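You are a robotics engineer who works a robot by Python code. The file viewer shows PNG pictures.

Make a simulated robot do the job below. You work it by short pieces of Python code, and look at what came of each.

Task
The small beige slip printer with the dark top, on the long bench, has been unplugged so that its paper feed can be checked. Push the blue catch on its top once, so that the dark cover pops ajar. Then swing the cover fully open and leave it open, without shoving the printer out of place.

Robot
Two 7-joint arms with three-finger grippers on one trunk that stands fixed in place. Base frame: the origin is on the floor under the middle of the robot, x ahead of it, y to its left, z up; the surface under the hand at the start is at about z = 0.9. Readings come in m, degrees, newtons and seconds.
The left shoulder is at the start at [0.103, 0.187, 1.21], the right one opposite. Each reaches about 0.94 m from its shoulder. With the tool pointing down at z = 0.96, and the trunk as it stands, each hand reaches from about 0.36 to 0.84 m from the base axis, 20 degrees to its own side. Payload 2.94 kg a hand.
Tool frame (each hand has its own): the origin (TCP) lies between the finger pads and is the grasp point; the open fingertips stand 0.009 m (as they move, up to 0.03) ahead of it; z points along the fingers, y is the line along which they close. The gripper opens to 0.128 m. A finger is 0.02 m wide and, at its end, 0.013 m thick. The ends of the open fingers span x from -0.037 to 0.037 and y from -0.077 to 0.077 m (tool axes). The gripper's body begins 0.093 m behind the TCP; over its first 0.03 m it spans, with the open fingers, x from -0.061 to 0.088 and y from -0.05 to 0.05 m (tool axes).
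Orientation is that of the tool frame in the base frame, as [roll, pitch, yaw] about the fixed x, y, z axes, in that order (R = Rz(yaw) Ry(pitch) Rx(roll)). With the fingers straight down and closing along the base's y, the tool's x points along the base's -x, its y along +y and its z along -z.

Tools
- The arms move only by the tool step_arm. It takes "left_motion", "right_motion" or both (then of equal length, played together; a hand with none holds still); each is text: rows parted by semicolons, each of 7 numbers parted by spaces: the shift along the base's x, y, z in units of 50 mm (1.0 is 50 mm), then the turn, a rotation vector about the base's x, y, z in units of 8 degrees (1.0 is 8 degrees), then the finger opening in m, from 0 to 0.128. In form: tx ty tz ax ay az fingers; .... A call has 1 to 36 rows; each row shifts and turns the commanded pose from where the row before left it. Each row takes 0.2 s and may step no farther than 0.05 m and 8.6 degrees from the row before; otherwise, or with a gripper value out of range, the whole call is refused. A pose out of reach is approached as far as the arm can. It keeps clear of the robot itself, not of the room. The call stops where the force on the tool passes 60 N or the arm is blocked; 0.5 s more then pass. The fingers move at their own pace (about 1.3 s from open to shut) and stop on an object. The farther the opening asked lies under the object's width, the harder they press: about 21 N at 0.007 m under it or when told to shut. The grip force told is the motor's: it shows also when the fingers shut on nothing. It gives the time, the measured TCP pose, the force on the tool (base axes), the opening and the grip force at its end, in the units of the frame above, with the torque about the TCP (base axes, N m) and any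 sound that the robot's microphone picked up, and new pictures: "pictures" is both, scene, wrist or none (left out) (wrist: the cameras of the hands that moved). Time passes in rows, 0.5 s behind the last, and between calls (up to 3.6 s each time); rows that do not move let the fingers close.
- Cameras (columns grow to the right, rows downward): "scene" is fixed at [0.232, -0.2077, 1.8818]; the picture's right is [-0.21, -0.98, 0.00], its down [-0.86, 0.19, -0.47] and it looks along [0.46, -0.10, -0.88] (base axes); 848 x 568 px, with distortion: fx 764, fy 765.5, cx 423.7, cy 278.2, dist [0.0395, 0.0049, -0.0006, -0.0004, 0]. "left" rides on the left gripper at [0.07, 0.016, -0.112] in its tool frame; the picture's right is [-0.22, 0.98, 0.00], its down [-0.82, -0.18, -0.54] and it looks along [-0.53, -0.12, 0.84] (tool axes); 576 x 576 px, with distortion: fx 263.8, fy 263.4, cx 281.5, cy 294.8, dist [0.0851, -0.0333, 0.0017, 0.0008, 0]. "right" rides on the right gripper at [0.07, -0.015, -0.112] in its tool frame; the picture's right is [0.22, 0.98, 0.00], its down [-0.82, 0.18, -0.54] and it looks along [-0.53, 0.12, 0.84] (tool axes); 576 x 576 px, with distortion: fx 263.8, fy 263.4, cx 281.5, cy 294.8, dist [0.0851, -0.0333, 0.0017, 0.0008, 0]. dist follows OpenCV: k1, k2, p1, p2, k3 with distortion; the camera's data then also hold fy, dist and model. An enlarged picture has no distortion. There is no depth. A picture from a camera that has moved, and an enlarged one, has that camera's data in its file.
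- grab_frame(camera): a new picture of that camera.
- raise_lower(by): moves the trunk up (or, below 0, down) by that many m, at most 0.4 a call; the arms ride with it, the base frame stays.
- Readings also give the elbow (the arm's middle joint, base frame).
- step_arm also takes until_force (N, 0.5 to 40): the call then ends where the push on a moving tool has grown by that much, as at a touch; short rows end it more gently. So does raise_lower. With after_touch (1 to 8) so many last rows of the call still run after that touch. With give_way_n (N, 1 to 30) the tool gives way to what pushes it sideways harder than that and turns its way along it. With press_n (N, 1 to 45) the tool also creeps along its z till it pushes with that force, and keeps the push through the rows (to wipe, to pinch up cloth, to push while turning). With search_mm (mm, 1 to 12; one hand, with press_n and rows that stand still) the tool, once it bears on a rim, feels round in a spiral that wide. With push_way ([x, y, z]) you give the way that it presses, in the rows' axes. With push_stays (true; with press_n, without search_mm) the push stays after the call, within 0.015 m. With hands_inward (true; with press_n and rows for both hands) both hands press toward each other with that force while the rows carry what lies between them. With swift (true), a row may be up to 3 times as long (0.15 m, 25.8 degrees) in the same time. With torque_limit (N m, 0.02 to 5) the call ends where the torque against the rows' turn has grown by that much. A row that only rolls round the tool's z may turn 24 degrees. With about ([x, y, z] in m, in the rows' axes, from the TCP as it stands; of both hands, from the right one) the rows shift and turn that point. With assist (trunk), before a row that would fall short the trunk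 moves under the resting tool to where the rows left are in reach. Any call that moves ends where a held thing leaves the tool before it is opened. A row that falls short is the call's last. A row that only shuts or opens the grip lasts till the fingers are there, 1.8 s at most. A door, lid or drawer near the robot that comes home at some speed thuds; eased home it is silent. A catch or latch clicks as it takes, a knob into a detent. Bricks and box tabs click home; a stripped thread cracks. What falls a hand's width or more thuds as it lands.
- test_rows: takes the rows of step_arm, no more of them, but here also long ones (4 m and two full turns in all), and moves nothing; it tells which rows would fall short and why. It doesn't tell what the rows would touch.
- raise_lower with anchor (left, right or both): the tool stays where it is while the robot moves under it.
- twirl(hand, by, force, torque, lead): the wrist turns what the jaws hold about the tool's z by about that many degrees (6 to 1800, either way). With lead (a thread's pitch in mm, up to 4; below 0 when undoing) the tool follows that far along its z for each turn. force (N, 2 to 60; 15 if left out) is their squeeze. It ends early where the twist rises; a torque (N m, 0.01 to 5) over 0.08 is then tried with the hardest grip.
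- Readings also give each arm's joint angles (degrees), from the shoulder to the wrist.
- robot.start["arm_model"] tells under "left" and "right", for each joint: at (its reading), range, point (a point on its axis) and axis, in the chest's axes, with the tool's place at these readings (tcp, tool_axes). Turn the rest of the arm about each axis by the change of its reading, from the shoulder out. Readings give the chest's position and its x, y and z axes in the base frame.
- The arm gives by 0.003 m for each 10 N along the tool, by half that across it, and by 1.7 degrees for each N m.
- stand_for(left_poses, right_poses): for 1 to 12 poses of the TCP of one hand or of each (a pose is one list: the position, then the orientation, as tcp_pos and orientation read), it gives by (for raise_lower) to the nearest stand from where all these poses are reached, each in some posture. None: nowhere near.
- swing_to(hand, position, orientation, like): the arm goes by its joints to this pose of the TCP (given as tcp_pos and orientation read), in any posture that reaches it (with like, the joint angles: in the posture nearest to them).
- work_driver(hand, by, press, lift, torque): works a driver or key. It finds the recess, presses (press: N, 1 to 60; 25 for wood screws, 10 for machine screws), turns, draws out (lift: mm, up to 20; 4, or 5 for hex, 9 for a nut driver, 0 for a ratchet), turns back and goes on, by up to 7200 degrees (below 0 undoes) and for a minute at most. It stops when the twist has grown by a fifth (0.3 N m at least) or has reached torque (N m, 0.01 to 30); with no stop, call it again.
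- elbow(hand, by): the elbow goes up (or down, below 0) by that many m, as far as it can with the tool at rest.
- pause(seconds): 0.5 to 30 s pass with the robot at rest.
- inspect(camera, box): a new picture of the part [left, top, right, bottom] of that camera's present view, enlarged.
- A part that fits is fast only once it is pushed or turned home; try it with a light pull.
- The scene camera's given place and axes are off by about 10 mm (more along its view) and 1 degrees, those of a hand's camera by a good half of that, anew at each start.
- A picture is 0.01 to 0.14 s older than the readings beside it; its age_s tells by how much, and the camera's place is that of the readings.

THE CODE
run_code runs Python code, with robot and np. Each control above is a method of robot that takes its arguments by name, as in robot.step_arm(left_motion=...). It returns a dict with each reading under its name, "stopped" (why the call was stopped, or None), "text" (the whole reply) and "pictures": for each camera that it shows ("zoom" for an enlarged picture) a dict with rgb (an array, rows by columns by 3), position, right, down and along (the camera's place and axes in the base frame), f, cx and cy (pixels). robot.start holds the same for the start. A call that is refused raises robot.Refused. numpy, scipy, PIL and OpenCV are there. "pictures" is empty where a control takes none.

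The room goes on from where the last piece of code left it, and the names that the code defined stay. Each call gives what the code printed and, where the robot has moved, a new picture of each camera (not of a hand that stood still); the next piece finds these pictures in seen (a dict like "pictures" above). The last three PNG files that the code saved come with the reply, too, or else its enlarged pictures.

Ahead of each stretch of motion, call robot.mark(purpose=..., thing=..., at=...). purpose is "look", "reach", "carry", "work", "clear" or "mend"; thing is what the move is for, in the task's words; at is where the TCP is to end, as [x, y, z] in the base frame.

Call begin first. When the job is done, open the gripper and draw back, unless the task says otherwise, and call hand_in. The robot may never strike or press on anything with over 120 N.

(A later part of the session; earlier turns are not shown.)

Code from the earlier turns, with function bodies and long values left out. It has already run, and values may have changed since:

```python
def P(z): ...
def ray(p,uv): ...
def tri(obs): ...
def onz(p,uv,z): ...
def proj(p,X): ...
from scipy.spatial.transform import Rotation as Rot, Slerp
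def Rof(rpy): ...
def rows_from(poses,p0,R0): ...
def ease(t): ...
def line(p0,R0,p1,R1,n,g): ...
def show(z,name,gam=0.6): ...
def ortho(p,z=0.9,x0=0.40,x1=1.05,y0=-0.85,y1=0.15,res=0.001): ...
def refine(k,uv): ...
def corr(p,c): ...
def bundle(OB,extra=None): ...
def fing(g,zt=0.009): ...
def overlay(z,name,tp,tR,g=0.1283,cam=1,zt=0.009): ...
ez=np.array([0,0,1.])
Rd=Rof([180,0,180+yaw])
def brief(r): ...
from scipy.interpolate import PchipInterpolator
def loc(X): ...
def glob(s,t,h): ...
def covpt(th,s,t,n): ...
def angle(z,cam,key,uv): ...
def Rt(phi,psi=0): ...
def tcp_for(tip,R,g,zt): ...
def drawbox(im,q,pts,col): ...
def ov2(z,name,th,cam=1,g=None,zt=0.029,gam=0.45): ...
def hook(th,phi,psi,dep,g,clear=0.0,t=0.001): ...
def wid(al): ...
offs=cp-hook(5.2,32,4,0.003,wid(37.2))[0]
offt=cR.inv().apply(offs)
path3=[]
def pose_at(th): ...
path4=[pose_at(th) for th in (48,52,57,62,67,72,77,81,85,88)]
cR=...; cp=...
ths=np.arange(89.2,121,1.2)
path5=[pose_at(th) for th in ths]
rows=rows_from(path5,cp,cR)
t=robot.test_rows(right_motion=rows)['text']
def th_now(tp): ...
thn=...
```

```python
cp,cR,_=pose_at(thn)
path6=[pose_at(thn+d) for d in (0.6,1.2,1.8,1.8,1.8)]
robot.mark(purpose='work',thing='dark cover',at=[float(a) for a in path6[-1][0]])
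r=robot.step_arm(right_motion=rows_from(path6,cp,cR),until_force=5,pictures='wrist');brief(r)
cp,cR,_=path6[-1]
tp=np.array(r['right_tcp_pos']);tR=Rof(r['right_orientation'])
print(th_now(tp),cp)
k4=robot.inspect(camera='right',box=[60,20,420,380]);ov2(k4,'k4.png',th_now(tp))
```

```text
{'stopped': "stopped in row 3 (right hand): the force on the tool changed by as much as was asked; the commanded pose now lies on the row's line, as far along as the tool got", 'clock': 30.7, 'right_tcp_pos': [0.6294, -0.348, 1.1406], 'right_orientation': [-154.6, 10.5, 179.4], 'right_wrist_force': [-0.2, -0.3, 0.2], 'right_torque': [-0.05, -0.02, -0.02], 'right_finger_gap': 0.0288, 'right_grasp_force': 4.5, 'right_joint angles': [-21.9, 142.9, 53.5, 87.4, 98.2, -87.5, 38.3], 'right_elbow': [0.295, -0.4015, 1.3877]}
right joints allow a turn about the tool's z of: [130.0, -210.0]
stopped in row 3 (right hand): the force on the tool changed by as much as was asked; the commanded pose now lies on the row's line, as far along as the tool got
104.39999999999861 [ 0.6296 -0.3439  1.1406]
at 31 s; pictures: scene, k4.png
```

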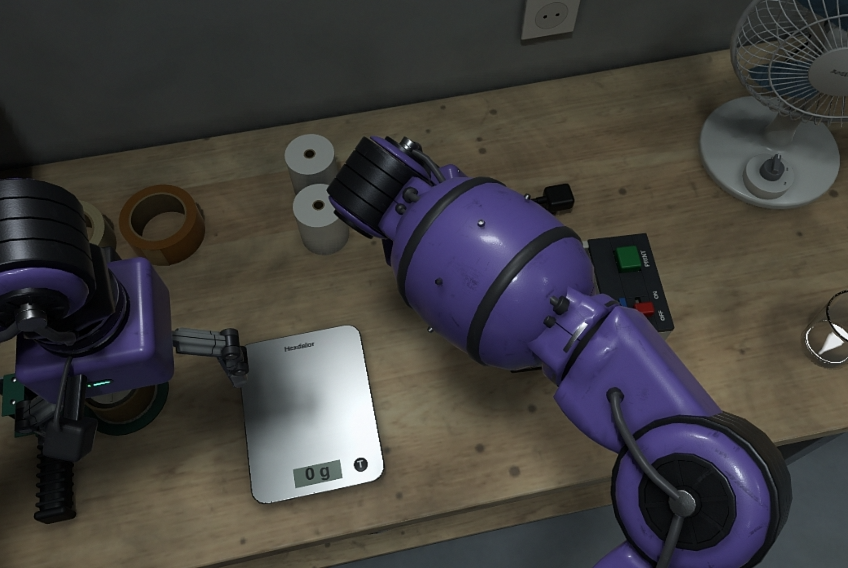

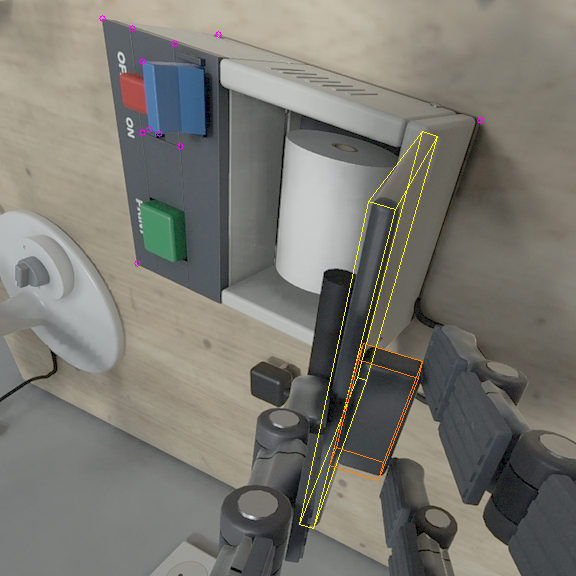

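```python
cp,cR=tp.copy(),tR
zt_=cR.apply([0,0,1])
pend=np.array([0.50,-0.42,1.27])
W=np.array([np.r_[cp,0,.046],np.r_[cp-zt_*0.018+ez*0.008,0,.07],np.r_[cp+np.array([-0.035,0,0.075]),.25,.11],np.r_[pend+np.array([0.012,0.008,-0.002]),.93,.128],np.r_[pend,1,.128]])
sp=PchipInterpolator([0,2,4,8,9],W);sl=Slerp([0,1],Rot.concatenate([cR,Rd]))
path7=[(cp,cR,0.046)]+[(sp(i)[:3],sl(float(np.clip(sp(i)[3],0,1))),float(min(sp(i)[4],.128))) for i in range(1,10)]
rows=rows_from(path7,cp,cR)
t=robot.test_rows(right_motion=rows)['text'];print(t)
if t.startswith('every row'):
    robot.mark(purpose='clear',thing='dark cover',at=[float(a) for a in pend])
    r=robot.step_arm(right_motion=rows,pictures='both');brief(r)
    m1=robot.inspect(camera='right',box=[100,130,380,410]);ov2(m1,'m1.png',105,gam=0.6)
    m2=robot.inspect(camera='left',box=[0,220,200,420]);ov2(m2,'m2.png',105,cam=2,gam=0.6)
    m3=robot.inspect(camera='scene',box=[440,180,700,390]);ov2(m3,'m3.png',105,cam=0,gam=0.7)
```

```text
every row is in reach
{'stopped': None, 'clock': 33.6, 'right_tcp_pos': [0.4974, -0.4194, 1.2709], 'right_orientation': [-179.9, 0.4, 175.3], 'right_wrist_force': [0.3, -0.3, -0.1], 'right_torque': [0.0, 0.0, -0.01], 'right_finger_gap': 0.1266, 'right_grasp_force': 0.1, 'right_joint angles': [-3.9, 123.3, 57.9, 79.4, 116.0, -112.6, 23.1], 'right_elbow': [0.2013, -0.4887, 1.3683]}
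right joints allow a turn about the tool's z of: [150.0, -190.0]
at 34 s; pictures: scene, right, m1.png, m2.png, m3.png
```

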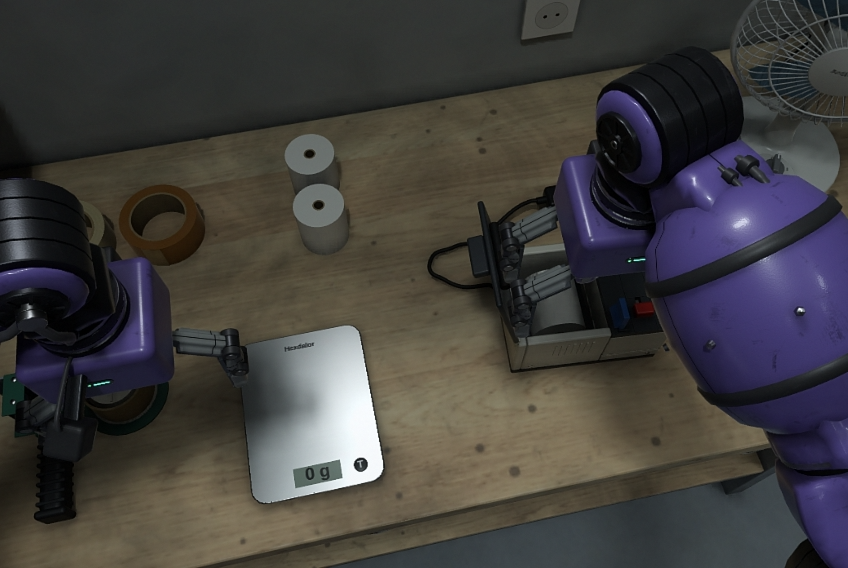

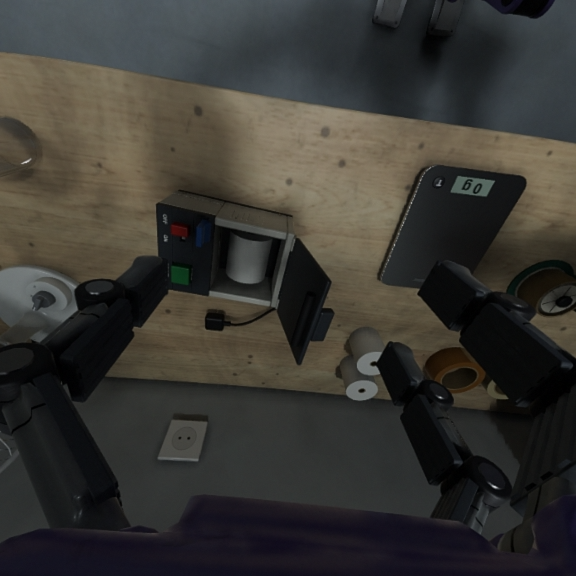

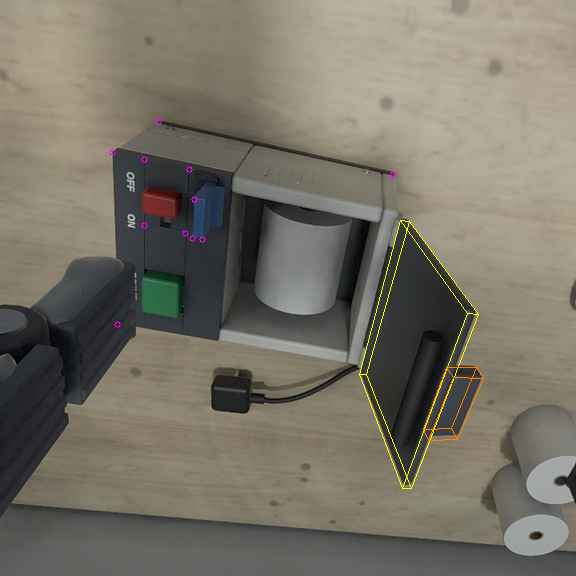

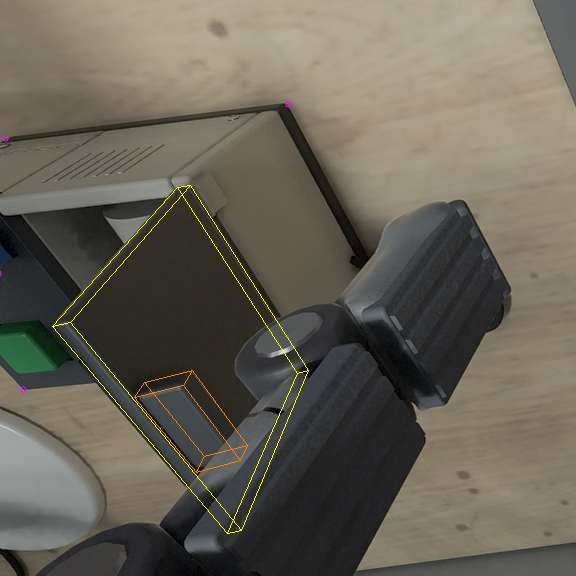

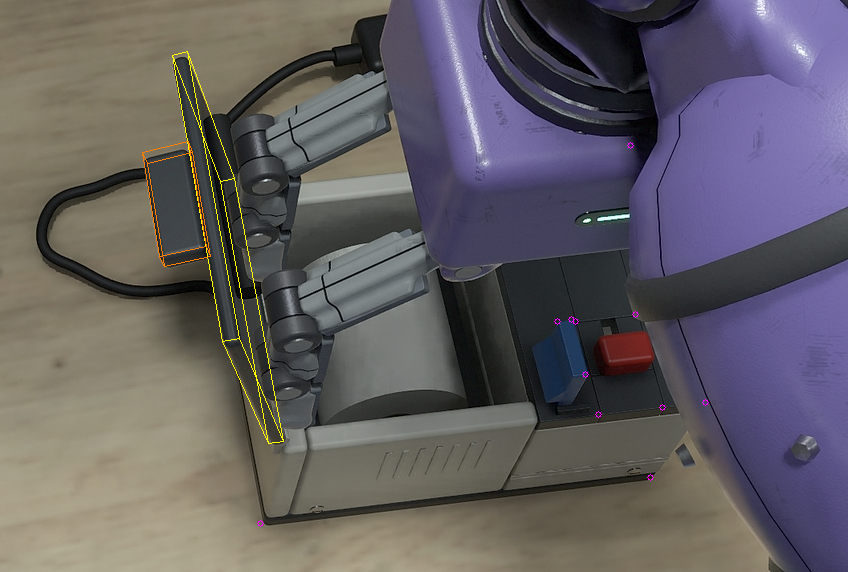

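Request:
hand_in()

```text
Handed in.
```

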